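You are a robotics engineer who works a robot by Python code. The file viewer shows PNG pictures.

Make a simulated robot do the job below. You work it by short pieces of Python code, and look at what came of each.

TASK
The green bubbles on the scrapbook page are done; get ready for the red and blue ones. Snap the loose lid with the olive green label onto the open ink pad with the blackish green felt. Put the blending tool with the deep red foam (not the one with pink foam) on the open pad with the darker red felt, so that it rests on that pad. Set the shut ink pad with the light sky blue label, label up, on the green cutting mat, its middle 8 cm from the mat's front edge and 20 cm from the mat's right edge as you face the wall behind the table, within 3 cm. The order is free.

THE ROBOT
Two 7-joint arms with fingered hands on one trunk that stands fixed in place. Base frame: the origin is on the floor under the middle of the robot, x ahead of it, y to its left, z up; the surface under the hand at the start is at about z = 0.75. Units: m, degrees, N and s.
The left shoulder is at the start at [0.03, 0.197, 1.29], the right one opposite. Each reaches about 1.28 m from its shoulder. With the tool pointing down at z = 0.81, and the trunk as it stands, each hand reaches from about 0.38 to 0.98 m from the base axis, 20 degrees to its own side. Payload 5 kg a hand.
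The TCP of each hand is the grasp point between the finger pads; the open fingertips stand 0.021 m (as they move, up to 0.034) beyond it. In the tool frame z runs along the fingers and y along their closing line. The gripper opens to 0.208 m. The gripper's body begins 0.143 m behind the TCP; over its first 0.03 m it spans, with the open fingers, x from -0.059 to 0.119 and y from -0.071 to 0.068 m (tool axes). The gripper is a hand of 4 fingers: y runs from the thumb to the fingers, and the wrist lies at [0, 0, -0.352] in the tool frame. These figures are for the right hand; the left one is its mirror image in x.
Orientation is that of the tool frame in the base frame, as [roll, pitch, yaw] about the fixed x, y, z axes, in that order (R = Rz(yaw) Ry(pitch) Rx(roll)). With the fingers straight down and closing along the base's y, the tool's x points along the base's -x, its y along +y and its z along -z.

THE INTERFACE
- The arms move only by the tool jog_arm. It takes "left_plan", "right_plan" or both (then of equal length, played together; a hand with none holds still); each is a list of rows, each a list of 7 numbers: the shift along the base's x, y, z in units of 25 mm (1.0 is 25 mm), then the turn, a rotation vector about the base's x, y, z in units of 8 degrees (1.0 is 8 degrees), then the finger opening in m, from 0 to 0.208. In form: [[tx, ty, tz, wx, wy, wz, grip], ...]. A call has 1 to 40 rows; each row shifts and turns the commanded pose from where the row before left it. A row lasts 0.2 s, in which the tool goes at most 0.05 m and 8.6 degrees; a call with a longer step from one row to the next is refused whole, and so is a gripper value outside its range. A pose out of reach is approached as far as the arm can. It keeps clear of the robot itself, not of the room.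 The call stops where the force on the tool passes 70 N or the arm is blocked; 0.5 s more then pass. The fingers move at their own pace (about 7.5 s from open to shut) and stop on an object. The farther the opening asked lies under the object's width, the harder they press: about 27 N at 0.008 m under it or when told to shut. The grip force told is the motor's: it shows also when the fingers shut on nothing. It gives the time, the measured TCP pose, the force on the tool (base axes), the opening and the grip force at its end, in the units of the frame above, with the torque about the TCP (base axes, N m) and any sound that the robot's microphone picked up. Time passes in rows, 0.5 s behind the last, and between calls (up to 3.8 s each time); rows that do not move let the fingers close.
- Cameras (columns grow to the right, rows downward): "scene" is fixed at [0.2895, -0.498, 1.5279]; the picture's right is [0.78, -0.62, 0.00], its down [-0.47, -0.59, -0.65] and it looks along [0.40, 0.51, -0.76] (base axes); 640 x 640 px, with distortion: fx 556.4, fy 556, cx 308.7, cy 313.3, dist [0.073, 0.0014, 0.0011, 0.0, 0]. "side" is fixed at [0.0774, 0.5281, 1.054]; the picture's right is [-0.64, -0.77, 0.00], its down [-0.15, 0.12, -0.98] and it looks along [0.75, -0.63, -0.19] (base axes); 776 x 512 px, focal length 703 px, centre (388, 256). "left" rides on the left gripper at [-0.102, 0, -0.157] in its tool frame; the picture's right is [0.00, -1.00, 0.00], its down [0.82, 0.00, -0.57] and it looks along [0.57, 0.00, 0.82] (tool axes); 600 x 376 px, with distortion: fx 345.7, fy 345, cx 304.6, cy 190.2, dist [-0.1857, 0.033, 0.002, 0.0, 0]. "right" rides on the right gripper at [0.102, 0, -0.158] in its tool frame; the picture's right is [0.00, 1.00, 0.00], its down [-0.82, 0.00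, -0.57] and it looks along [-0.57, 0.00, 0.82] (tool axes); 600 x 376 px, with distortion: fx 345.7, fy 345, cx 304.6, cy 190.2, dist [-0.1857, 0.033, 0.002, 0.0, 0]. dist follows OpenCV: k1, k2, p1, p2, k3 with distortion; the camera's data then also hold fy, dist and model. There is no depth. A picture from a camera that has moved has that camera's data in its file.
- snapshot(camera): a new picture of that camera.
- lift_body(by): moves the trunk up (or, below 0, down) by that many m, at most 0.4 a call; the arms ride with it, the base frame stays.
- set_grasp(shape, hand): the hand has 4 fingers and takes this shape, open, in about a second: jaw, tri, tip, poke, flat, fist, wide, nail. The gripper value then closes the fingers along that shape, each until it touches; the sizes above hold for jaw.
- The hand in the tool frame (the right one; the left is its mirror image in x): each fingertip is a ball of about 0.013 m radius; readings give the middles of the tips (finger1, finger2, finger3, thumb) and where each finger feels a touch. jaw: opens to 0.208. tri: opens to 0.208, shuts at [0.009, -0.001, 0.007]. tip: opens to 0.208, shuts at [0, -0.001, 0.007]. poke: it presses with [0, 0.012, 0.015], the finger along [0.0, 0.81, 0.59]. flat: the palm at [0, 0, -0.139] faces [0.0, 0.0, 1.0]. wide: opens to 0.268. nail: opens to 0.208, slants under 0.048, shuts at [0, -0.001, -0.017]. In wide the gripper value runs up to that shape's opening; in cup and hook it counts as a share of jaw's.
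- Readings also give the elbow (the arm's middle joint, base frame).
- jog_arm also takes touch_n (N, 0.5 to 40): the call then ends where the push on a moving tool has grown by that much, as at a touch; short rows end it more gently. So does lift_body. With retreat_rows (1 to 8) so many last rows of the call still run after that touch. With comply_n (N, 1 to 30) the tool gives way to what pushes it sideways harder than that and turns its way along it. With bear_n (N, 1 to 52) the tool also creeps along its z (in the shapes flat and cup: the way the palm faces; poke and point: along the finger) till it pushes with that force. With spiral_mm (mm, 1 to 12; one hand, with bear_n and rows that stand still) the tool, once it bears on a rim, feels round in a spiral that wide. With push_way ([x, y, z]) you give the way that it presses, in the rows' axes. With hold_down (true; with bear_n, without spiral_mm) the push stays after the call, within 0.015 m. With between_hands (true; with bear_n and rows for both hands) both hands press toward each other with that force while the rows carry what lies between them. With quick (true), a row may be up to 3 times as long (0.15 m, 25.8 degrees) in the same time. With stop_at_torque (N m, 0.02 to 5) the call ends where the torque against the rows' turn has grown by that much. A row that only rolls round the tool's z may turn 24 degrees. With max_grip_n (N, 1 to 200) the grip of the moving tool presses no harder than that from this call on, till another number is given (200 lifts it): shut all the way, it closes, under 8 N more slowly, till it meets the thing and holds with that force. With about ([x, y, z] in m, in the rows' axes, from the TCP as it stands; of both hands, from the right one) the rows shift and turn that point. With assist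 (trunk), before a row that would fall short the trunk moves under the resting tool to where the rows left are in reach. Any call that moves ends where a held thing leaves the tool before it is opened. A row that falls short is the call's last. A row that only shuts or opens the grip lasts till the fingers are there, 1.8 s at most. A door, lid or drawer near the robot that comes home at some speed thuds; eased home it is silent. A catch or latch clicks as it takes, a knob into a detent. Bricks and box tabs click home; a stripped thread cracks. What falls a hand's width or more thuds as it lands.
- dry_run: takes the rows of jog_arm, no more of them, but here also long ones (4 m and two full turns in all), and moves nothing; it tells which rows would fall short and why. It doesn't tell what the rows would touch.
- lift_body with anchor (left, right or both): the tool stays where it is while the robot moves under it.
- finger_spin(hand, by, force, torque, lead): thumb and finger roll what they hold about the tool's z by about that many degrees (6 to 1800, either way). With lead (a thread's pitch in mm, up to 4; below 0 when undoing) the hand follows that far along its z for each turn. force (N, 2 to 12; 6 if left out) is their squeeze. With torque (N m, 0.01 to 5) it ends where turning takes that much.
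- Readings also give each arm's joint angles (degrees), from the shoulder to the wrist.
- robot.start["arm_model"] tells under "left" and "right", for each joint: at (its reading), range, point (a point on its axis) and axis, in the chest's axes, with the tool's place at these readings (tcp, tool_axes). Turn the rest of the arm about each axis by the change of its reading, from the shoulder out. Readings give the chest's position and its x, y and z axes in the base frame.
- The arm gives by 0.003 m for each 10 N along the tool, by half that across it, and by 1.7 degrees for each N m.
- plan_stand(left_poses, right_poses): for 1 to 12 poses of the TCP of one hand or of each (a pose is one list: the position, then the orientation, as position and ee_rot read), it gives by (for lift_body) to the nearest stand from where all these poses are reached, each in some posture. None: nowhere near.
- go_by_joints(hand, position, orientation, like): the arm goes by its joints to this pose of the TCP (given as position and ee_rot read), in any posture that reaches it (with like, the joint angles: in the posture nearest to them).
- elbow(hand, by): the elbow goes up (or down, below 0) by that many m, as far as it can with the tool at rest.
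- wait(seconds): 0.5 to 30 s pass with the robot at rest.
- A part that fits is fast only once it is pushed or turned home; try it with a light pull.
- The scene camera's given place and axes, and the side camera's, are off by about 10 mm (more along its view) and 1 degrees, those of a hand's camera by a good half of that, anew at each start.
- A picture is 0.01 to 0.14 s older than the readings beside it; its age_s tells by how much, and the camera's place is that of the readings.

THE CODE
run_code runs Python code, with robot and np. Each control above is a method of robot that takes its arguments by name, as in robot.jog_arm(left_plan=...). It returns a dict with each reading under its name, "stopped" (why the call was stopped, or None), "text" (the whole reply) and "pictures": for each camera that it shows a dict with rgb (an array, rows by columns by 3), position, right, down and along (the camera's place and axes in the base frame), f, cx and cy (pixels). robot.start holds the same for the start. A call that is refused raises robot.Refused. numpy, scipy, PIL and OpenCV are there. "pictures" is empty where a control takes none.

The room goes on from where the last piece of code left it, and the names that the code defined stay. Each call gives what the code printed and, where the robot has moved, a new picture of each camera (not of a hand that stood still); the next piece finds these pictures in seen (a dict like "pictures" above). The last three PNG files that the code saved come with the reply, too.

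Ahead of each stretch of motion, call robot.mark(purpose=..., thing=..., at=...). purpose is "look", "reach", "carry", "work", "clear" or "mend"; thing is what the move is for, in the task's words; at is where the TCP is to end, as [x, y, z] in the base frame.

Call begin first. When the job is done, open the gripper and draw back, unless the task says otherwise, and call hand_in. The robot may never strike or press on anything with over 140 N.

Request:
begin()

```text
The code runs in /workdir/runs/start0.
time: 0.0
left_position: [0.7294, 0.296, 1.026]
left_ee_rot: [-180.0, 0.0, 180.0]
left_contact_force: [-0.1, -0.2, -0.2]
left_wrist_torque: [0.01, -0.02, 0.01]
left_gripper_width: 0.2079
left_finger_force: 0.1
left_shape: jaw
left_fingertips: [[-0.0364, 0.117, 0.0073], [-0.0008, 0.117, 0.0085], [0.0368, 0.1168, 0.0076], [-0.0004, -0.1202, 0.0057]]
left_joint angles: [1.9, 36.8, -4.7, 91.0, -21.9, 52.1, 97.9]
left_elbow: [0.3487, 0.3306, 1.618]
right_position: [0.7691, -0.3757, 0.9802]
right_ee_rot: [-180.0, -0.1, 180.0]
right_contact_force: [0.1, 0.0, 0.1]
right_wrist_torque: [0.0, -0.01, 0.0]
right_gripper_width: 0.2078
right_finger_force: 0.1
right_shape: jaw
right_fingertips: [[0.037, 0.1155, 0.0092], [-0.0002, 0.1159, 0.0094], [-0.0373, 0.1165, 0.0094], [0.0, -0.1195, 0.0062]]
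right_joint angles: [12.3, 43.3, 1.0, 80.8, -25.2, 54.2, -87.0]
right_elbow: [0.3802, -0.3784, 1.5633]
trunk travel left (down, up): [-0.142, 0.348]
chest position: [0.0063, -0.0002, 1.2906]
chest axes: [[1.0, 0.0, -0.0046], [0.0, 1.0, 0.0002], [0.0046, -0.0002, 1.0]]
at 0 s; pictures: scene, right, left, side
```

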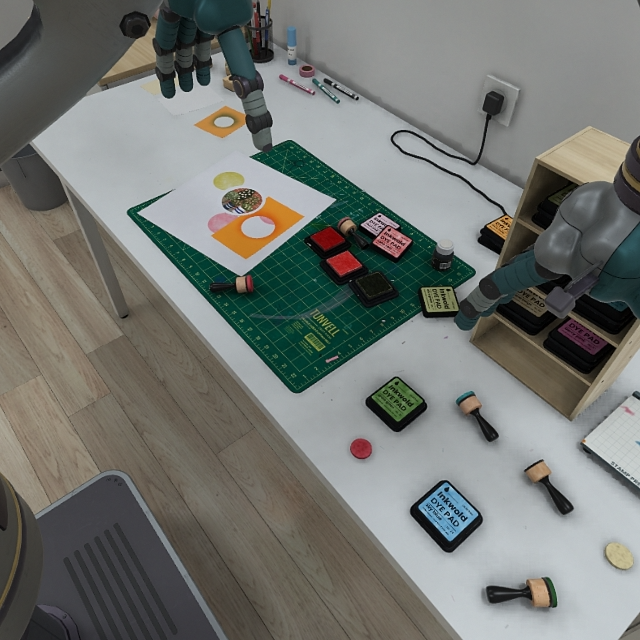

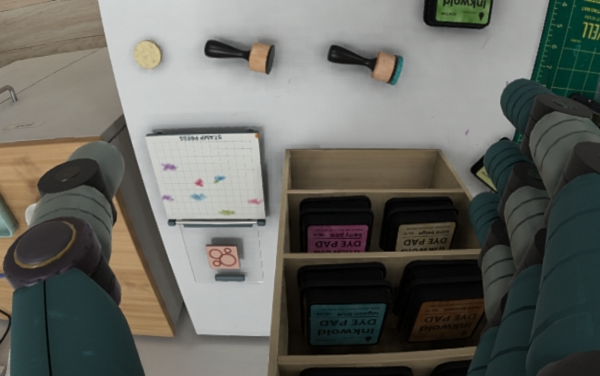

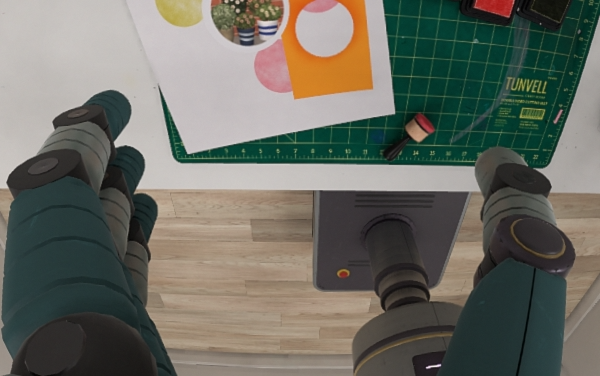

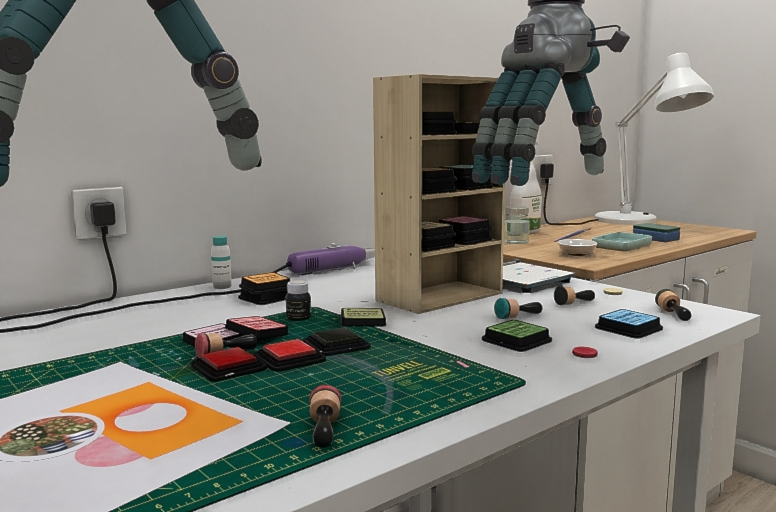

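```python
import cv2, os
from PIL import Image
print(robot.start.keys())
P=robot.start['pictures']
for k,v in P.items():
    print(k,{a:(b if a!='rgb' else b.shape) for a,b in v.items()})
def crop(p,box,s,name):
    im=Image.fromarray(p['rgb']).crop(box)
    im=im.resize((int(im.width*s),int(im.height*s)),Image.BICUBIC); im.save(name)
crop(P['scene'],(290,190,480,340),6,'a.png')
crop(P['side'],(160,270,420,460),4.5,'b.png')
crop(P['scene'],(340,360,600,620),4,'c.png')
print(robot.start['arm_model'])
```

```text
dict_keys(['stopped', 'text', 'time', 'left_position', 'left_ee_rot', 'left_contact_force', 'left_wrist_torque', 'left_gripper_width', 'left_finger_force', 'left_shape', 'left_fingertips', 'left_joint angles', 'left_elbow', 'right_position', 'right_ee_rot', 'right_contact_force', 'right_wrist_torque', 'right_gripper_width', 'right_finger_force', 'right_shape', 'right_fingertips', 'right_joint angles', 'right_elbow', 'trunk travel left (down, up)', 'chest position', 'chest axes', 'pictures', 'arm_model'])
scene {'position': array([ 0.2895, -0.498 ,  1.5279]), 'right': array([ 0.7832, -0.6218,  0.    ]), 'down': array([-0.4722, -0.5947, -0.6506]), 'along': array([ 0.4046,  0.5096, -0.7594]), 'f': 556.4, 'cx': 308.7, 'cy': 313.3, 'fy': 556.0, 'dist': array([0.073 , 0.0014, 0.0011, 0.    , 0.    ]), 'model': 'radial', 'age_s': 0.09, 'rgb': (640, 640, 3)}
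right {'position': array([ 0.6677, -0.3756,  1.139 ]), 'right': array([0.0038, 1.    , 0.0012]), 'down': array([ 0.8207, -0.0039,  0.5713]), 'along': array([ 0.5713, -0.0013, -0.8207]), 'f': 345.7, 'cx': 304.6, 'cy': 190.2, 'fy': 345.0, 'dist': array([-0.1857,  0.033 ,  0.002 ,  0.    ,  0.    ]), 'model': 'radial', 'age_s': 0.091, 'rgb': (376, 600, 3)}
left {'position': array([0.8305, 0.2969, 1.1819]), 'right': array([ 0.0048, -1.    ,  0.0017]), 'down': array([-0.8196, -0.0029,  0.5729]), 'along': array([-0.5729, -0.0041, -0.8196]), 'f': 345.7, 'cx': 304.6, 'cy': 190.2, 'fy': 345.0, 'dist': array([-0.1857,  0.033 ,  0.002 ,  0.    ,  0.    ]), 'model': 'radial', 'age_s': 0.102, 'rgb': (376, 600, 3)}
side {'position': array([0.0774, 0.5281, 1.054 ]), 'right': array([-0.6412, -0.7674,  0.    ]), 'down': array([-0.1495,  0.125 , -0.9808]), 'along': array([ 0.7527, -0.6289, -0.1949]), 'f': 703.4, 'cx': 388.0, 'cy': 256.0, 'age_s': 0.079, 'rgb': (512, 776, 3)}
{'left': {'at': [1.85, 36.84, -4.72, 90.99, -21.87, 52.11, 97.89], 'range': [[-129.0, 129.0], [-84.0, 118.0], [-147.0, 147.0], [2.0, 147.0], [-164.0, 164.0], [-115.0, 115.0], [-172.0, 172.0]], 'point': [[0.0248, 0.1361, -0.1654], [0.0241, 0.1972, 0.0018], [0.1096, 0.2392, 0.1091], [0.3435, 0.3328, 0.3339], [0.4809, 0.33, 0.2799], [0.7172, 0.2974, 0.0974], [0.7178, 0.2974, 0.0274]], 'axis': [[-0.0043, 0.3431, 0.9393], [-0.0308, 0.9388, -0.3431], [-0.5958, -0.2928, -0.7479], [-0.0968, 0.9506, -0.2951], [-0.7869, 0.1085, 0.6075], [0.1373, 0.9905, 0.0009], [-0.0084, 0.0003, 1.0]], 'slides': [False, False, False, False, False, False, False], 'tcp': [0.7201, 0.2973, -0.2547], 'tool_axes': [[-1.0, -0.0001, -0.0084], [-0.0001, 1.0, -0.0003], [0.0084, -0.0003, -1.0]]}, 'right': {'at': [12.29, 43.32, 0.96, 80.79, -25.24, 54.23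, -87.05], 'range': [[-129.0, 129.0], [-84.0, 118.0], [-147.0, 147.0], [2.0, 147.0], [-164.0, 164.0], [-115.0, 115.0], [-172.0, 172.0]], 'point': [[0.0248, -0.1356, -0.1653], [0.0241, -0.1966, 0.0019], [0.1199, -0.2521, 0.0932], [0.3743, -0.377, 0.2767], [0.5129, -0.3882, 0.2269], [0.7577, -0.3757, 0.0533], [0.7582, -0.3757, -0.0166]], 'axis': [[0.0043, 0.3427, -0.9394], [0.2113, 0.9179, 0.3358], [0.6674, -0.3865, 0.6365], [0.1993, 0.9163, 0.3474], [0.8151, 0.0418, -0.5779], [-0.0517, 0.9987, -0.0006], [0.0082, -0.0002, -1.0]], 'slides': [False, False, False, False, False, False, False], 'tcp': [0.7605, -0.3757, -0.2988], 'tool_axes': [[-1.0, -0.0002, -0.0082], [-0.0002, 1.0, -0.0002], [0.0082, -0.0002, -1.0]]}}
at 0 s; pictures: a.png, b.png, c.png
```

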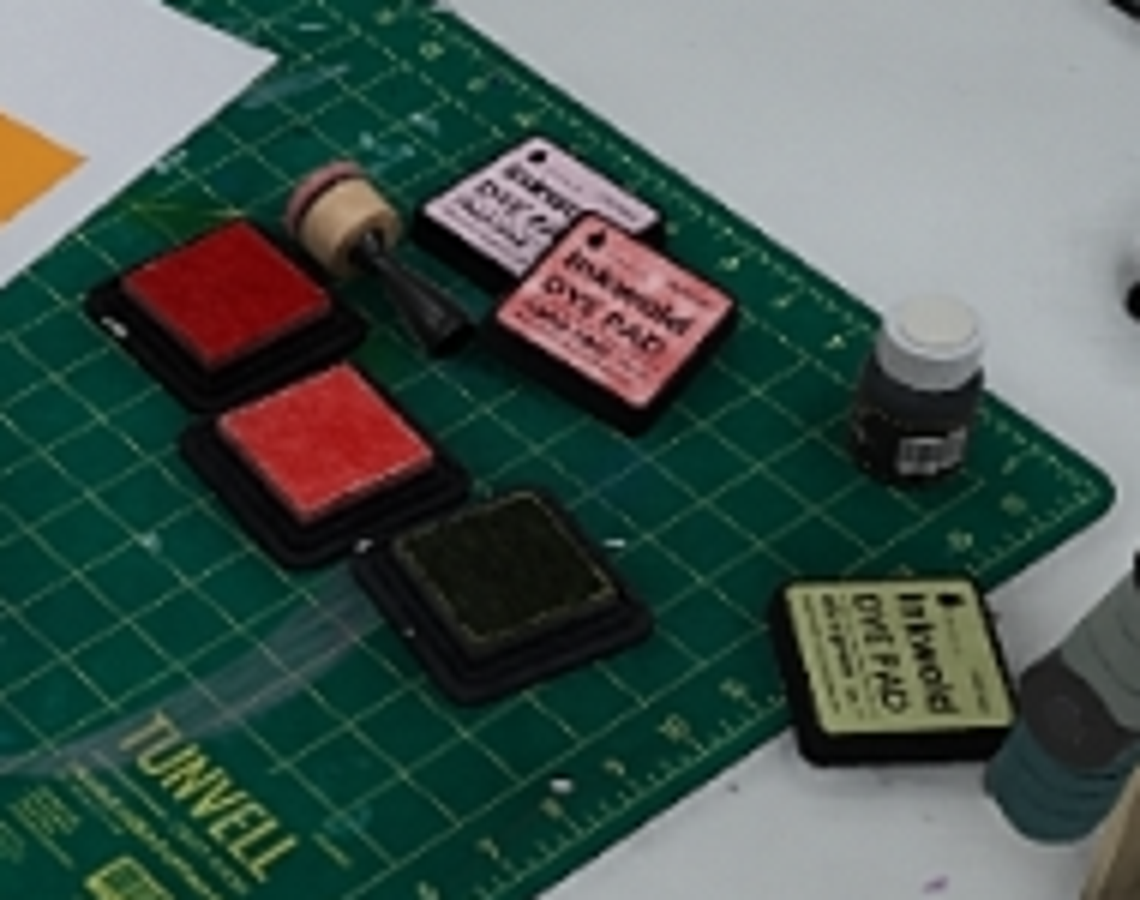

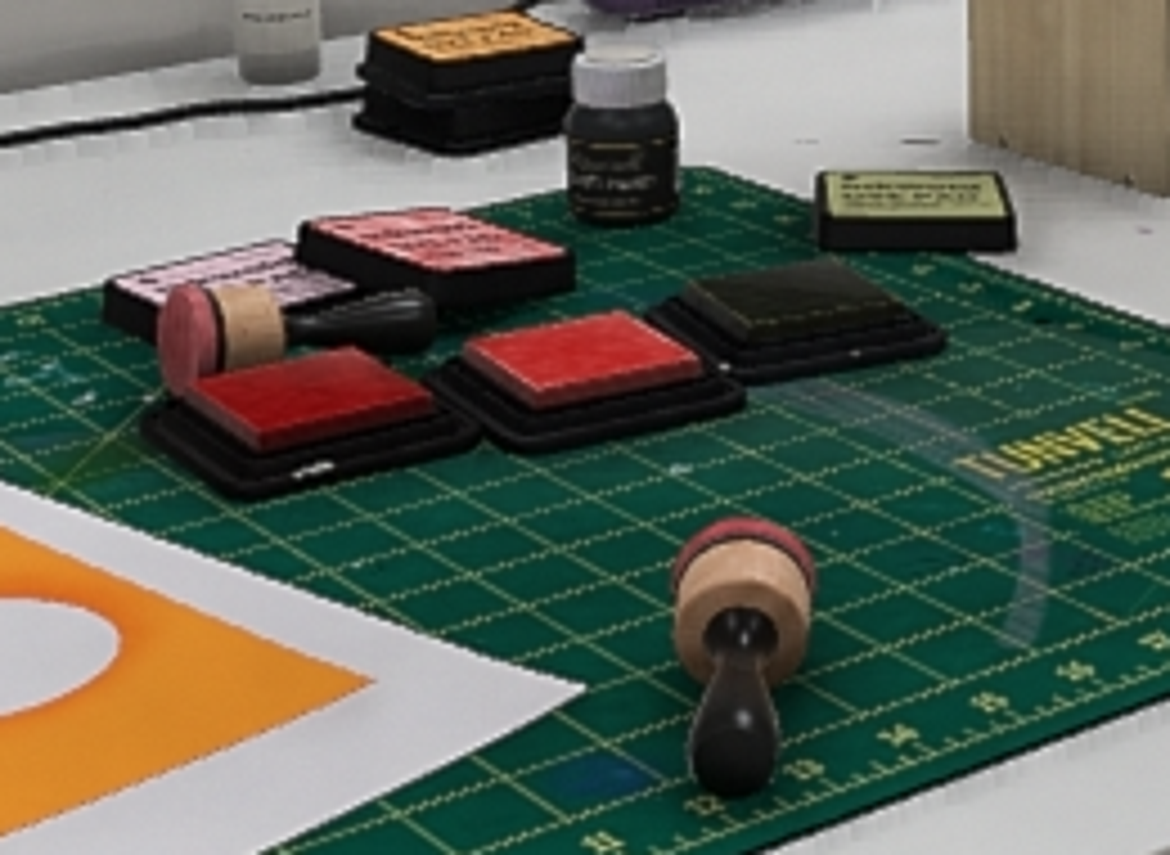

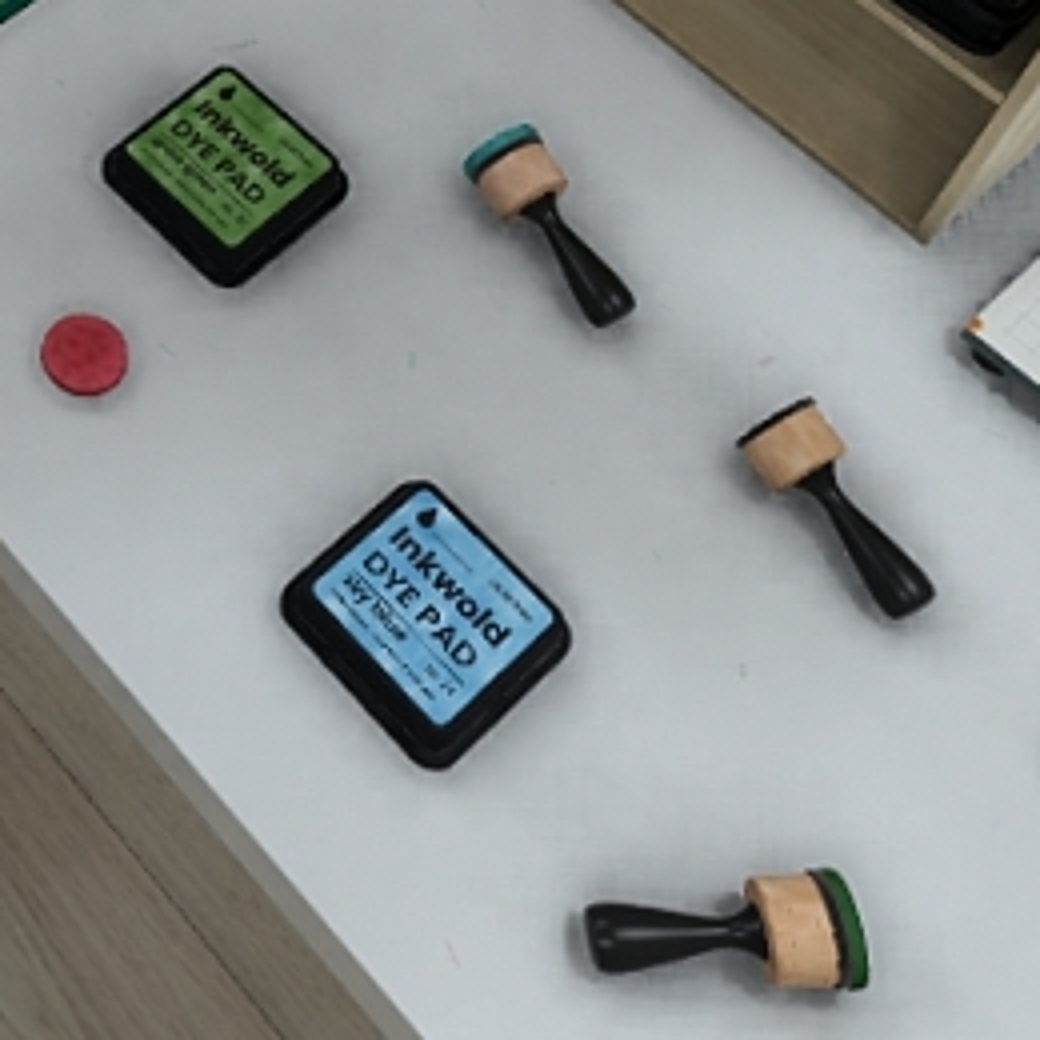

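```python
from scipy.spatial.transform import Rotation as Rot
from scipy.optimize import least_squares
def camK(p):
    K=np.array([[p['f'],0,p['cx']],[0,p.get('fy',p['f']),p['cy']],[0,0,1.]]); d=np.array(p.get('dist',np.zeros(5)),float)
    return K,d
def camR(p):
    R=np.array([p['right'],p['down'],p['along']],float)
    u,s,vt=np.linalg.svd(R); return u@vt
def proj(p,X):
    X=np.atleast_2d(np.array(X,float)); K,d=camK(p); c=(X-p['position'])@camR(p).T
    x=c[:,0]/c[:,2]; y=c[:,1]/c[:,2]; r2=x*x+y*y
    k=1+d[0]*r2+d[1]*r2*r2+d[4]*r2**3
    xd=x*k+2*d[2]*x*y+d[3]*(r2+2*x*x); yd=y*k+d[2]*(r2+2*y*y)+2*d[3]*x*y
    return np.stack([K[0,0]*xd+K[0,2],K[1,1]*yd+K[1,2]],1)
def ray(p,uv):
    K,d=camK(p); uv=np.array(uv,float).reshape(-1,1,2)
    n=cv2.undistortPointsIter(uv,K,d,None,None,(3,100,1e-9)).reshape(-1,2)
    v=np.c_[n,np.ones(len(n))]@camR(p); return v/np.linalg.norm(v,axis=1)[:,None]
def onz(p,uv,z):
    v=ray(p,uv); t=(z-p['position'][2])/v[:,2]; return p['position']+v*t[:,None]
def tri(obs):
    A=np.zeros((3,3));b=np.zeros(3)
    for p,uv in obs:
        v=ray(p,uv)[0]; M=np.eye(3)-np.outer(v,v); A+=M; b+=M@p['position']
    X=np.linalg.solve(A,b); return X,[ (proj(p,X)[0]-uv).round(1) for p,uv in obs]
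def ortho(p,xr,yr,z,res,name=None,grid=0.05):
    xs=np.arange(xr[1],xr[0],-res); ys=np.arange(yr[1],yr[0],-res)
    X,Y=np.meshgrid(xs,ys,indexing='ij')
    pts=np.c_[X.ravel(),Y.ravel(),np.full(X.size,z)]
    uv=proj(p,pts)
    c=(pts-p['position'])@camR(p).T
    bad=(c[:,2]<0.01)|(np.hypot(c[:,0],c[:,1])/np.maximum(c[:,2],1e-6)>1.5); uv[bad]=-10
    uv=uv.reshape(X.shape+(2,)).astype(np.float32)
    im=cv2.remap(p['rgb'],uv[...,0],uv[...,1],cv2.INTER_CUBIC)
    if name:
        o=im.copy()
        if grid:
          for x in np.arange(np.ceil(xr[0]/grid)*grid,xr[1],grid):
            r=int(round((xr[1]-x)/res)); cv2.line(o,(0,r),(12,r),(255,0,255),1); cv2.putText(o,'%.2f'%x,(14,r+4),0,0.4,(255,0,255))
            for y in np.arange(np.ceil(yr[0]/grid)*grid,yr[1],grid):
                c=int(round((yr[1]-y)/res)); cv2.drawMarker(o,(c,r),(255,0,255),cv2.MARKER_CROSS,5); cv2.putText(o,'%.2f'%y,(c-15,12),0,0.4,(255,0,255))
        Image.fromarray(o).save(name)
    return im
np.set_printoptions(precision=4,suppress=True)
ortho(P['scene'],(0.35,1.05),(-0.55,0.55),0.752,0.001,'a.png')
ortho(P['side'],(0.35,1.05),(-0.55,0.55),0.752,0.001,'b.png')
l=ortho(P['left'],(0.35,1.05),(-0.55,0.55),0.752,0.001,'c.png');r=ortho(P['right'],(0.35,1.05),(-0.55,0.55),0.752,0.001,'d.png')
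Image.fromarray(np.vstack([np.array(Image.open('c.png')),np.array(Image.open('d.png'))])).save('c.png'); os.remove('d.png')
```

```text
at 0 s; pictures: a.png, b.png, c.png
```

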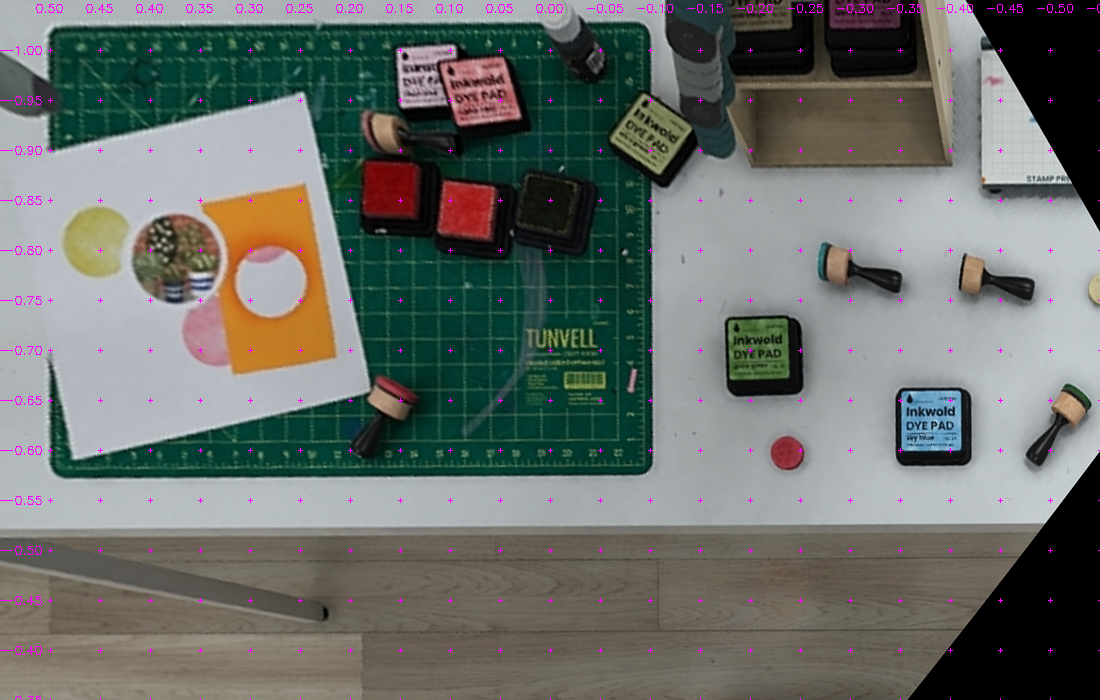

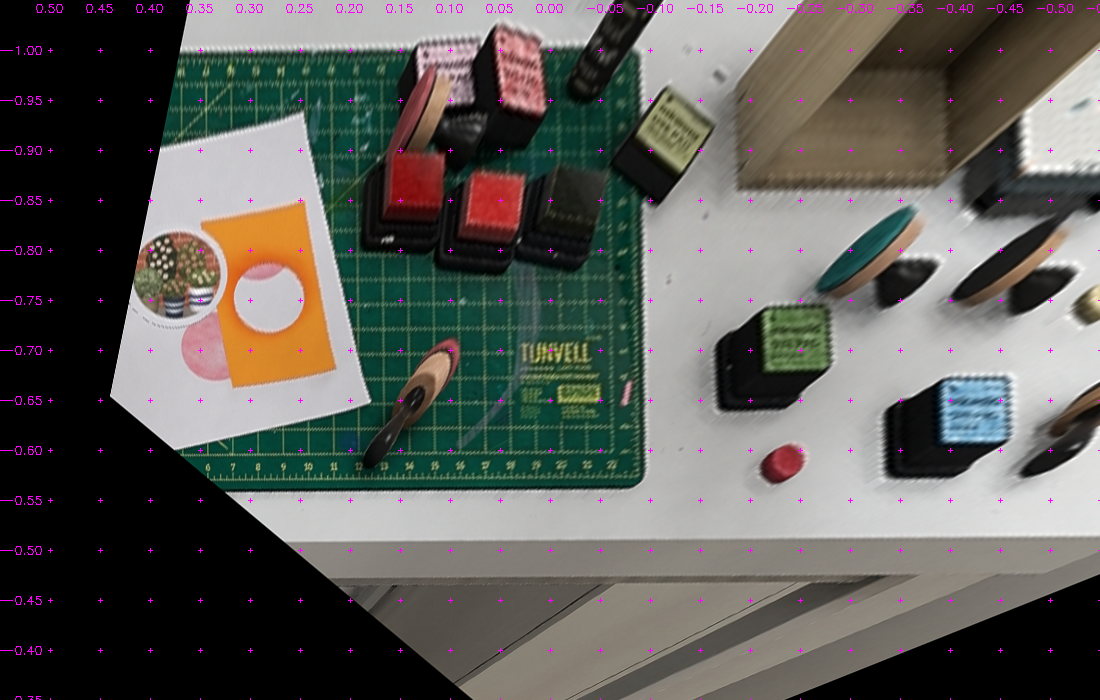

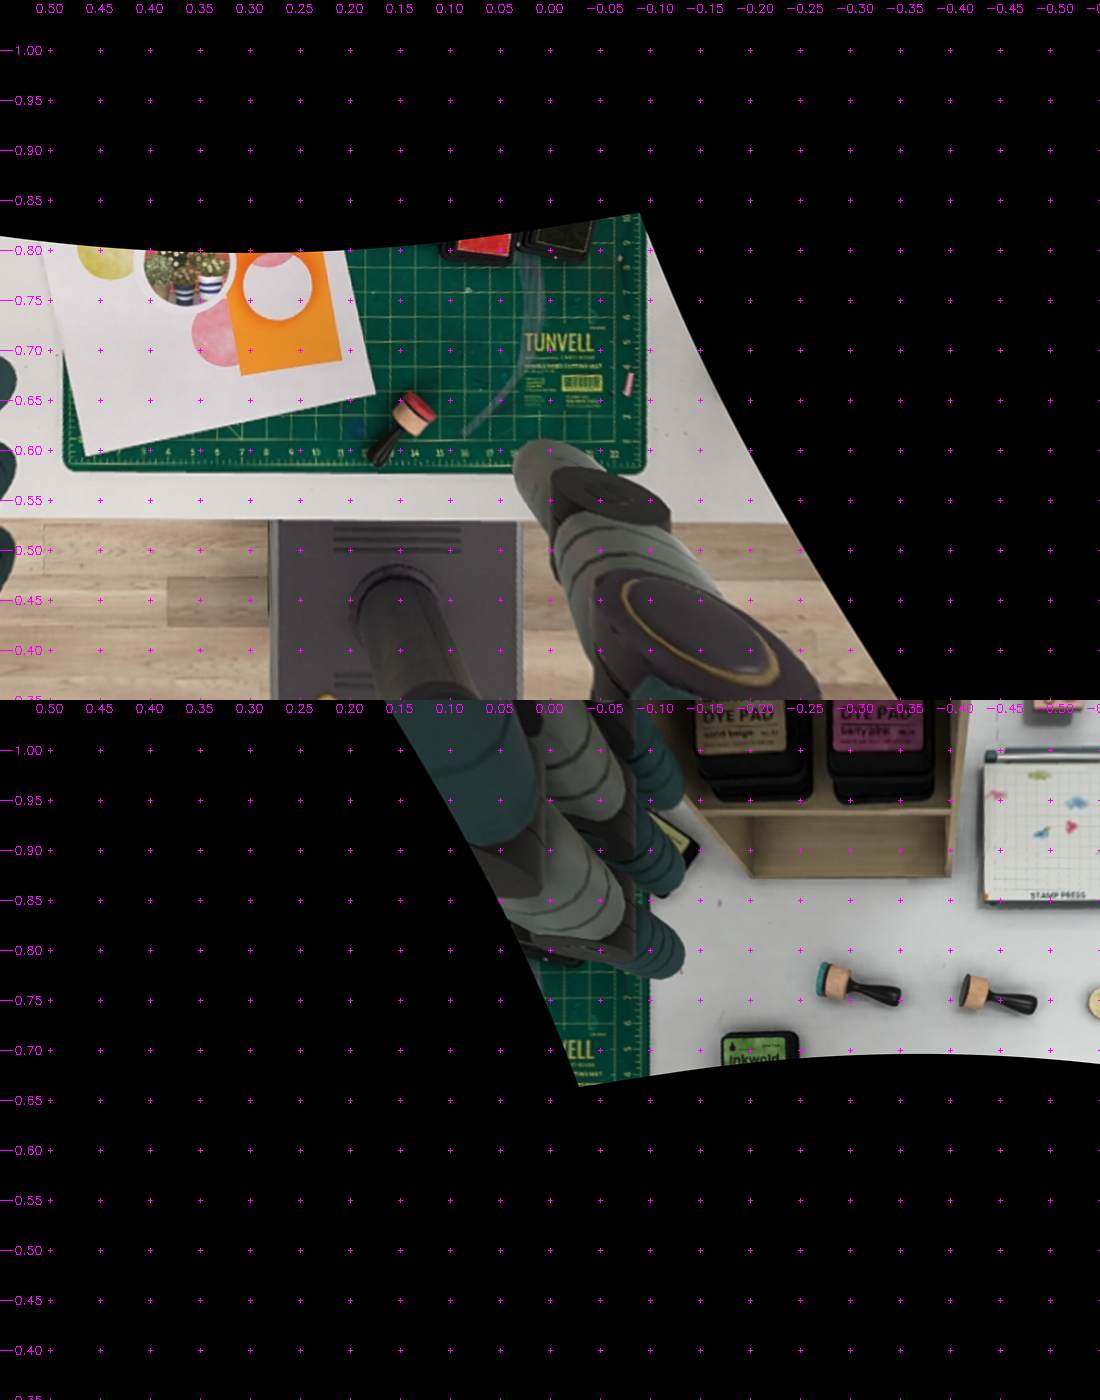

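```python
def avgsnap(cam,n=4):
    ps=[robot.snapshot(camera=cam)['pictures'][cam] for _ in range(n)]
    p=dict(ps[-1]); p['rgb']=np.mean([q['rgb'].astype(float) for q in ps],0).round().astype(np.uint8); return p
S0={c:avgsnap(c,4) for c in ['scene','side','left','right']}
print(np.abs(S0['scene']['rgb'].astype(int)-P['scene']['rgb']).mean())
for c,n in [('scene','a.png'),('side','b.png'),('left','c.png')]:
    ortho(S0[c],(0.55,1.05),(-0.25,0.3),0.752,0.0005,n)
```

```text
0.665849609375
at 0 s; pictures: a.png, b.png, c.png
```

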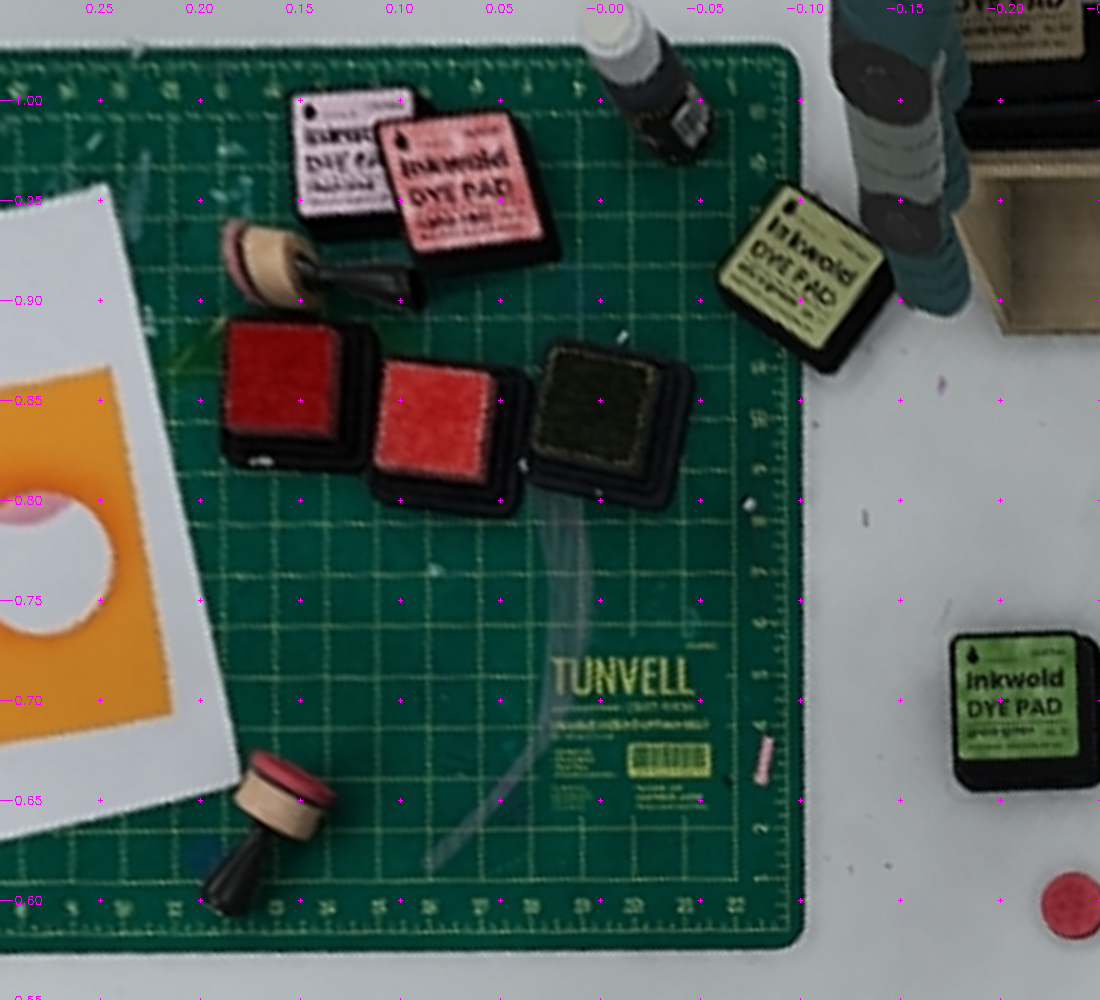

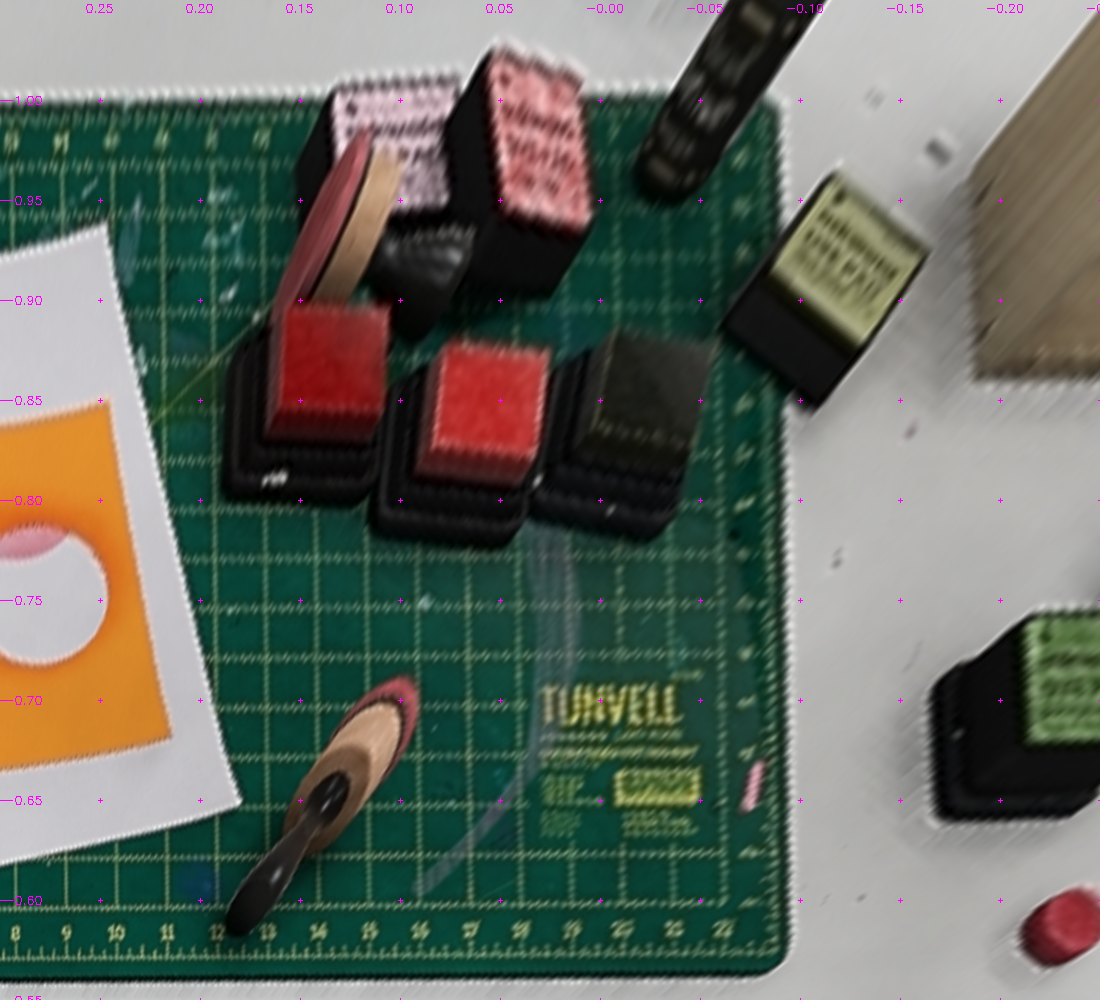

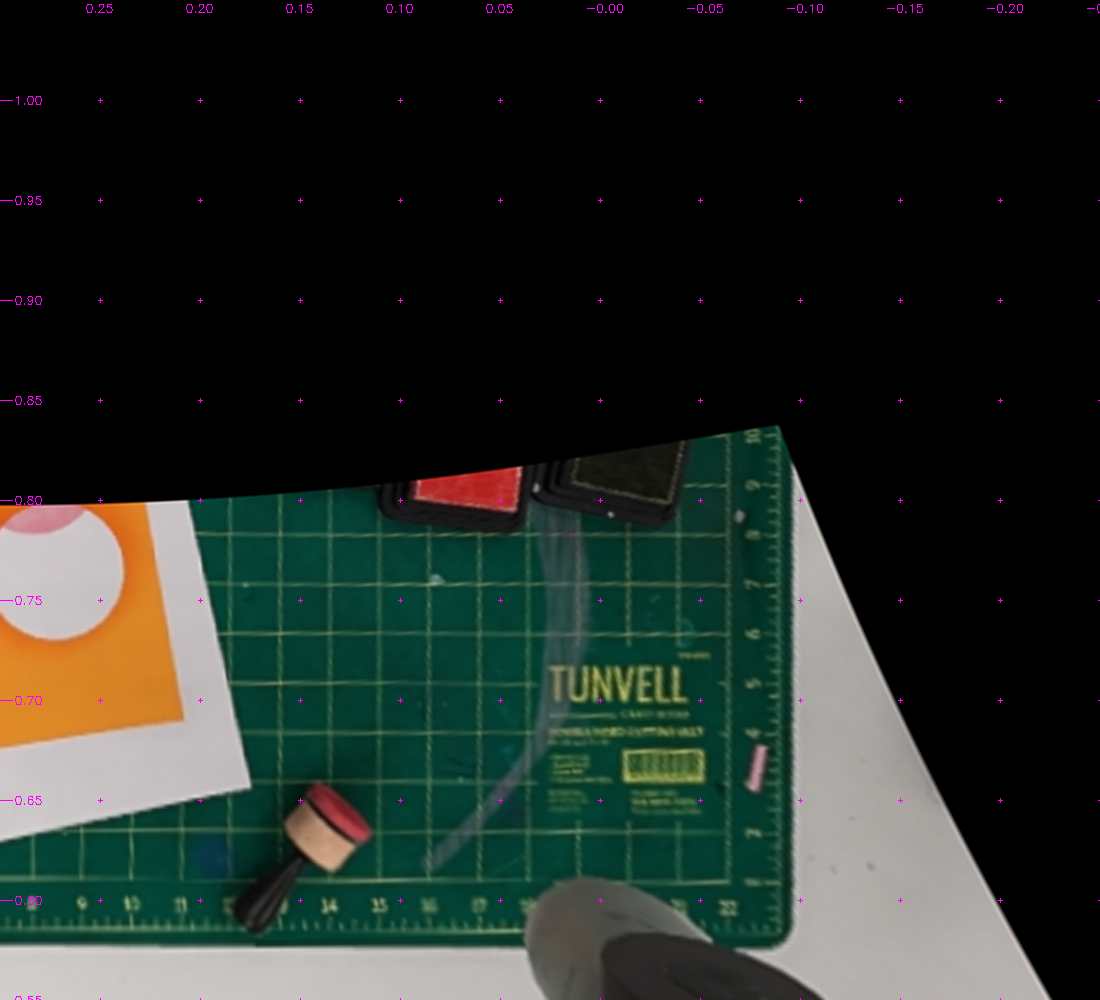

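```python
G=0.0254
def o2w(c,r,x1=1.05,y1=0.3,res=0.0005,z=0.752): return [x1-r*res,y1-c*res,z]
init={'scene':[((1,22),o2w(738,880)),((1,11),o2w(176,882)),((8,12),o2w(224,524)),((8,22),o2w(736,521)),((15,11),o2w(170,168))],
'side':[((1,22),o2w(726,903)),((1,11),o2w(167,908)),((8,12),o2w(214,558)),((8,22),o2w(720,553)),((15,11),o2w(162,166))],
'left':[((1,22),o2w(729,882)),((1,11),o2w(181,879)),((8,12),o2w(230,534)),((8,22),o2w(728,535))],
'right':[((7,22),[0.748,-0.068,0.752]),((7,21),[0.748,-0.0428,0.752]),((6,22),[0.7228,-0.068,0.752]),((6,21),[0.7228,-0.0428,0.752])]}
def detect(p,fn,thr=0.62,srch=10):
    # fn: (i,j) arrays -> world pts ; returns list (i,j,u,v,score)
    n=50; ii=np.arange(0,17*n)/n; jj=np.arange(0,23*n)/n
    I,J=np.meshgrid(ii,jj,indexing='ij'); W=fn(I.ravel(),J.ravel()); uv=proj(p,W)
    c=(W-p['position'])@camR(p).T
    uv[(c[:,2]<0.01)|(np.hypot(c[:,0],c[:,1])/np.maximum(c[:,2],1e-6)>1.5)]=-10
    uv=uv.reshape(I.shape+(2,)).astype(np.float32)
    im=cv2.remap(p['rgb'].astype(np.float32),uv[...,0],uv[...,1],cv2.INTER_CUBIC)
    g=cv2.GaussianBlur(im[...,0]*0.5+im[...,1]*0.5,(0,0),1.0)
    h=18; t=np.arange(-h,h+1); L=np.exp(-t**2/(2*2.0**2)); T=np.maximum(L[:,None],L[None,:]).astype(np.float32)
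    out=[]
    for i in range(1,17):
        for j in range(1,23):
            r,c=i*n,j*n
            pa=im[r-h:r+h+1,c-h:c+h+1]
            if (pa[...,1]>pa[...,0]+8).mean()<0.9: continue
            m=cv2.matchTemplate(g[r-h-srch:r+h+srch+1,c-h-srch:c+h+srch+1],T,cv2.TM_CCOEFF_NORMED)
            a,b=np.unravel_index(m.argmax(),m.shape)
            if m[a,b]<thr or a in(0,2*srch) or b in (0,2*srch): continue
            da=0.5*(m[a-1,b]-m[a+1,b])/(m[a-1,b]-2*m[a,b]+m[a+1,b]); db=0.5*(m[a,b-1]-m[a,b+1])/(m[a,b-1]-2*m[a,b]+m[a,b+1])
            u=proj(p,fn(np.array([i+(a+da-srch)/n]),np.array([j+(b+db-srch)/n])))[0]
            out.append((i,j,u[0],u[1],m[a,b]))
    return np.array(out)
views=[]
for c,l in init.items():
    H,_=cv2.findHomography(np.array([a for a,b in l],float),np.array([b[:2] for a,b in l]))
    def fn(i,j,H=H):
        w=np.c_[i,j,np.ones(len(i))]@H.T; return np.c_[w[:,:2]/w[:,2:],np.full(len(i),0.752)]
    d=detect(S0[c],fn); print(c,len(d))
    if len(d): views.append((c,S0[c],d))
CN=['scene','side','left','right']
def corr(p,v):
    q=dict(p); R=camR(p); q['position']=np.array(p['position'])+v[:3]@R
    R2=Rot.from_rotvec(v[3:6]).as_matrix()@R; q['right'],q['down'],q['along']=R2; return q
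def matw(m,i,j):
    c,s=np.cos(m[2]),np.sin(m[2]); a=(np.asarray(i)-1)*G*m[4]; b=(22-np.asarray(j))*G*m[4]
    return np.c_[m[0]+c*a-s*b,m[1]+s*a+c*b,np.full(len(a),m[3])]
extra=[] # list of lists of (cam,p,uv): free points
known=[] # (cam,p,uv,X,sig)
zprior=[0.752,0.003]
def solve(verbose=True):
    global CAL,MAT
    def res(x):
        m=x[:5]; r=[]
        C={c:x[5+6*k:11+6*k] for k,c in enumerate(CN)}
        for c,p,d in views:
            e=(proj(corr(p,C[c]),matw(m,d[:,0],d[:,1]))-d[:,2:4]).ravel()/0.4*min(1,np.sqrt(30/len(d))); r.append(e)
        for ob in extra:
            o=[(corr(p,C[c]),uv) for c,p,uv in ob]; X,_=tri(o); r+= [(proj(p,X)[0]-uv)/0.7 for p,uv in o]
        for c,p,uv,X,sg in known: r.append((proj(corr(p,C[c]),X)[0]-uv)/sg)
        for c in CN:
            s=1 if c in('scene','side') else 0.55
            r.append(C[c]/(s*np.array([0.007,0.007,0.012,0.012,0.012,0.012])))
        r.append([(m[3]-zprior[0])/zprior[1],(m[4]-1)/0.002])
        return np.concatenate(r)
    x0=np.r_[0.605,-0.066,0,0.752,1,np.zeros(24)]
    s=least_squares(res,x0,x_scale=0.01,loss='soft_l1',f_scale=2)
    MAT=s.x[:5]; CAL={c:s.x[5+6*k:11+6*k] for k,c in enumerate(CN)}
    if verbose:
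        sd=np.sqrt(np.diag(np.linalg.inv(s.jac.T@s.jac)))
        print('mat',MAT,sd[:5])
        for c in CN: print(c,CAL[c])
        for c,p,d in views:
            e=(proj(corr(p,CAL[c]),matw(MAT,d[:,0],d[:,1]))-d[:,2:4]); print(c,len(d),e.mean(0).round(2),e.std(0).round(2))
solve()
crop(S0['right'],(120,0,600,240),2.5,'a.png')
crop(S0['scene'],(440,290,640,590),4,'b.png')
crop(S0['side'],(360,240,720,380),3.3,'c.png')
```

```text
scene 113
side 70
left 66
right 7
mat [ 0.6053 -0.0678  0.0033  0.7503  0.9996] [0.0035 0.0028 0.0041 0.0025 0.0019]
scene [-0.0041  0.006   0.0047 -0.0017 -0.0001 -0.0023]
side [-0.0035 -0.0011  0.0069 -0.     -0.0033  0.0018]
left [-0.001   0.0049 -0.01    0.0032  0.0057  0.0074]
right [-0.0014  0.0014  0.0054  0.0026  0.0003 -0.0006]
scene 113 [0. 0.] [0.15 0.09]
side 70 [0.23 0.09] [1.36 0.8 ]
left 66 [-0.  0.] [0.18 0.16]
right 7 [-0.  0.] [0.15 0.11]
at 0 s; pictures: a.png, b.png, c.png
```

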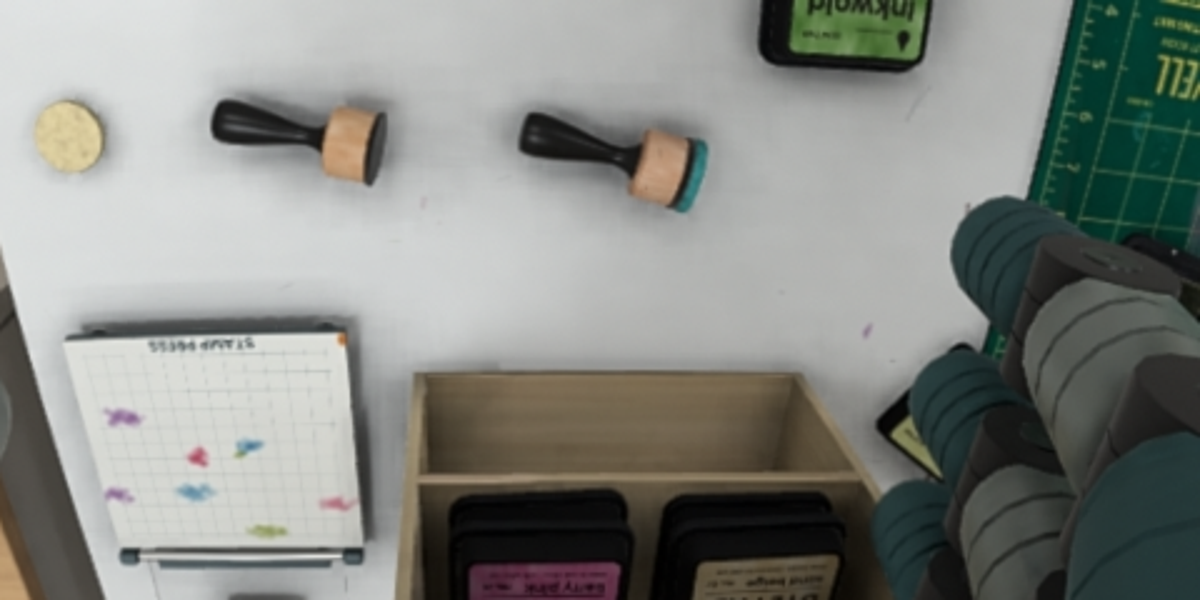

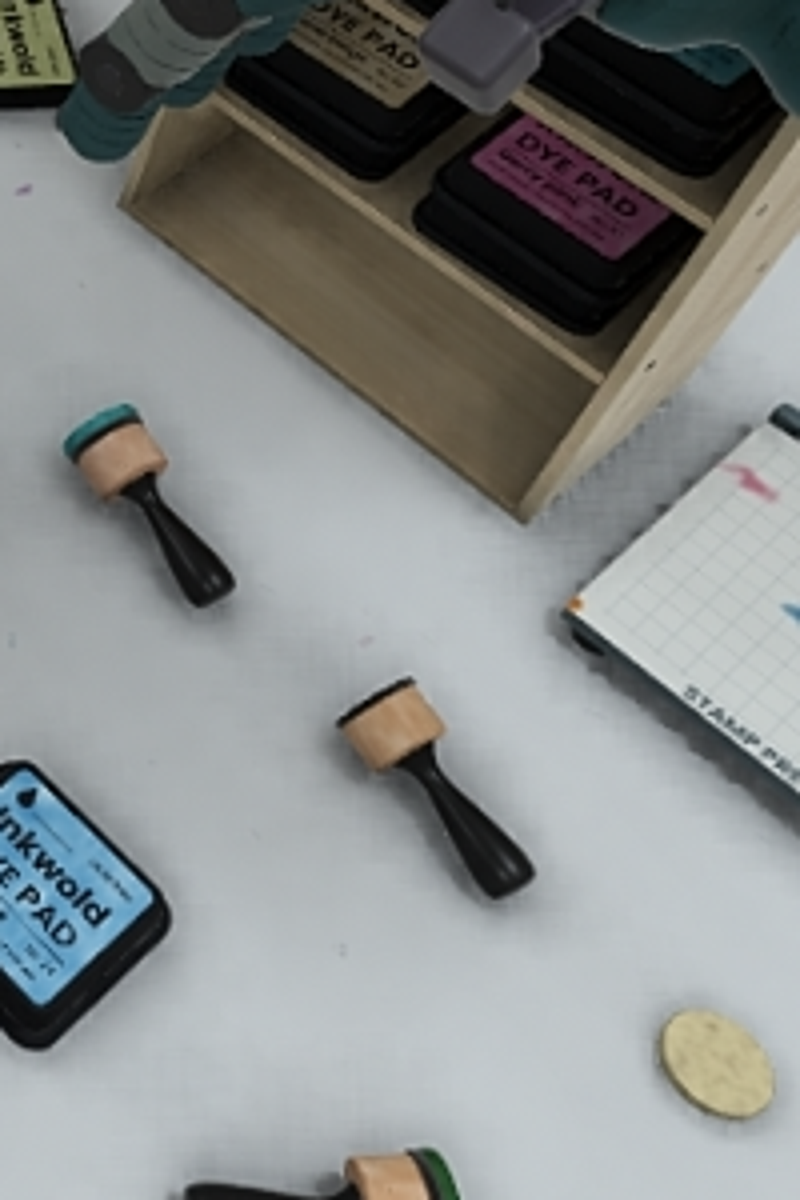

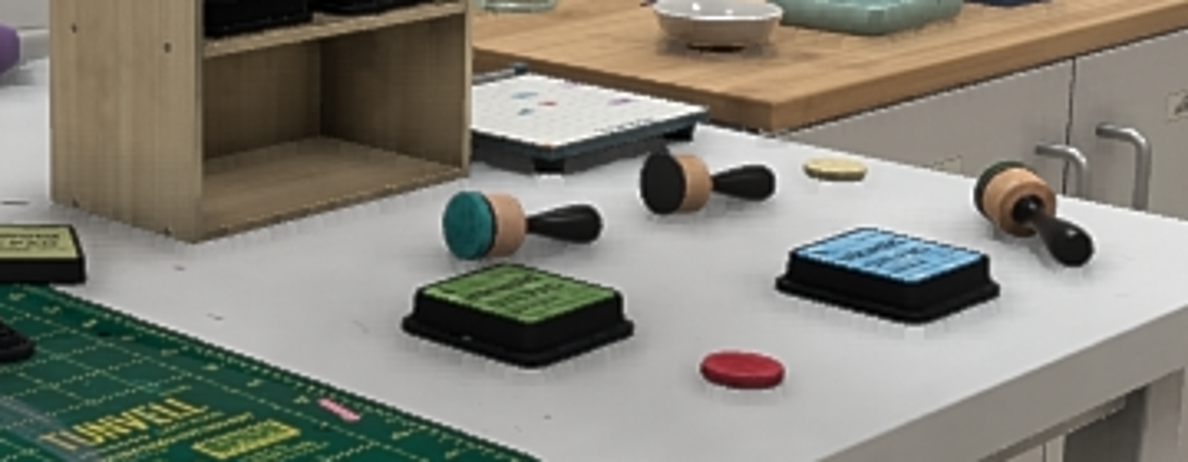

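```python
def px(box,s,X,Y): return np.array([box[0]+(X+0.5)/s-0.5,box[1]+(Y+0.5)/s-0.5])
def C(c,p): return corr(p,CAL[c])
def addview(c,p,thr=0.62,srch=10):
    d=detect(C(c,p),lambda i,j:matw(MAT,i,j),thr,srch)
    if len(d)>=8:
        K,dd=camK(p); und=cv2.undistortPoints(d[:,2:4].reshape(-1,1,2).copy(),K,dd,P=K).reshape(-1,2)
        H,mask=cv2.findHomography(d[:,:2].copy(),und,cv2.RANSAC,1.0); d=d[mask.ravel()>0]
    if len(d): views.append((c,p,d))
    return len(d)
views=[]
for c in CN: print(c,addview(c,S0[c]))
rr=lambda X,Y:('right',S0['right'],px((120,0),2.5,X,Y)); sc=lambda X,Y:('scene',S0['scene'],px((440,290),4,X,Y)); sd_=lambda X,Y:('side',S0['side'],px((360,240),3.3,X,Y))
extra=[[rr(867,330),sc(24,189),sd_(179,268)],[rr(423,203),sc(366,640)],[rr(342,339),sc(575,604)],[rr(68,137),sc(718,1062),sd_(836,165)],[rr(198,456),] ]
extra=extra[:-1]
extra.append([rr(338,503),sc(750,480)])
solve()
sC,dC,lC,rC=[C(c,S0[c]) for c in CN]
A=lambda X,Y:px((290,190),6,X,Y); B=lambda X,Y:px((160,270),4.5,X,Y)
# dark red felt corners
for n,l in {'dred':[(A(120,281),B(184,384)),(A(243,218),B(354,345)),(A(332,297),B(434,389)),(A(209,366),B(261,434))],
 'lred':[(A(216,416),B(463,342)),(A(344,361),B(622,310)),(A(435,453),B(702,355)),(A(304,514),B(534,391))],
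 'green':[(A(389,542),B(681,282)),(A(533,489),B(833,255)),(A(622,595),B(909,300)),(A(474,652),B(751,329))],
 'lid label':[(A(785,584),B(826,217)),(A(973,580),B(833,172)),(A(1015,725),B(997,174)),(A(823,735),B(1007,218))]}.items():
    pts=[]
    for a,b in l:
        X,e=tri([(sC,a),(dC,b)]); pts.append(X); print(n,X,e)
    pts=np.array(pts); print('  centre',pts.mean(0),'sides',np.linalg.norm(pts-np.roll(pts,1,0),axis=1),'ang',[round(np.degrees(np.arctan2(*(pts[(k+1)%4]-pts[k])[[1,0]])),1) for k in range(4)])
crop(S0['left'],(370,100,450,175),12,'a.png')
crop(S0['scene'],(200,260,270,310),14,'b.png')
crop(S0['side'],(290,375,360,455),11,'c.png')
```

```text
scene 113
side 70
left 66
right 9
mat [ 0.6064 -0.0675  0.0011  0.7506  0.9997] [0.0032 0.0027 0.0036 0.0024 0.0019]
scene [-0.0045  0.0051  0.0049 -0.0017 -0.0015 -0.004 ]
side [ 0.0004 -0.0011  0.0036 -0.0014  0.0012 -0.0062]
left [-0.0009  0.0037 -0.0113  0.0029  0.0068  0.0056]
right [-0.0007  0.0013  0.0074  0.0029 -0.0007 -0.0021]
scene 113 [ 0. -0.] [0.15 0.09]
side 70 [-0.  0.] [0.19 0.07]
left 66 [-0.  0.] [0.18 0.17]
right 9 [-0.  0.] [0.15 0.09]
dred [0.8295 0.1811 0.77  ] [array([ 0.5, -5.9]), array([6.9, 7.4])]
dred [0.8453 0.1396 0.786 ] [array([-0.7,  5.9]), array([-6.2, -7.1])]
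dred [0.8587 0.1091 0.7636] [array([-1. ,  6.3]), array([-6.5, -7.4])]
dred [0.8456 0.1517 0.744 ] [array([ 0.7, -6.3]), array([7.2, 7.5])]
  centre [0.8448 0.1454 0.7659] sides [0.0424 0.0472 0.0401 0.0486] ang [np.float64(-69.2), np.float64(-66.2), np.float64(107.2), np.float64(118.6)]
lred [0.8116 0.1081 0.7709] [array([ 0.7, -5.7]), array([6.3, 6.5])]
lred [0.8249 0.0664 0.7859] [array([-1.1,  6.4]), array([-6.4, -7.1])]
lred [0.8355 0.0333 0.7629] [array([-1.3,  6.7]), array([-6.7, -7.2])]
lred [0.8247 0.0768 0.7447] [array([ 1. , -6.7]), array([7.4, 7.3])]
  centre [0.8242 0.0712 0.7661] sides [0.0428 0.0463 0.0417 0.0484] ang [np.float64(-72.3), np.float64(-72.2), np.float64(104.0), np.float64(112.8)]
green [0.8189 0.0309 0.7701] [array([ 1. , -6.2]), array([6.4, 6.4])]
green [ 0.832  -0.0127  0.785 ] [array([-1.4,  6.8]), array([-6.4, -6.8])]
green [ 0.8397 -0.0473  0.7615] [array([-1.5,  6.7]), array([-6.2, -6.4])]
green [ 0.8283 -0.0024  0.7444] [array([ 1.3, -7.6]), array([7.8, 7.5])]
  centre [ 0.8297 -0.0079  0.7652] sides [0.043  0.0479 0.0425 0.0493] ang [np.float64(-73.3), np.float64(-77.5), np.float64(104.2), np.float64(105.8)]
lid label [ 0.8947 -0.0664  0.7634] [array([-0. ,  0.1]), array([-0. , -0.1])]
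lid label [ 0.9401 -0.1021  0.7634] [array([-0.1,  0.5]), array([-0.4, -0.4])]
lid label [ 0.9072 -0.1489  0.7608] [array([-0.1,  0.3]), array([-0.3, -0.3])]
lid label [ 0.8604 -0.1155  0.761 ] [array([ 0., -0.]), array([0., 0.])]
  centre [ 0.9006 -0.1082  0.7622] sides [0.0599 0.0579 0.0573 0.0575] ang [np.float64(-38.2), np.float64(-125.2), np.float64(144.5), np.float64(55.1)]
at 0 s; pictures: a.png, b.png, c.png
```

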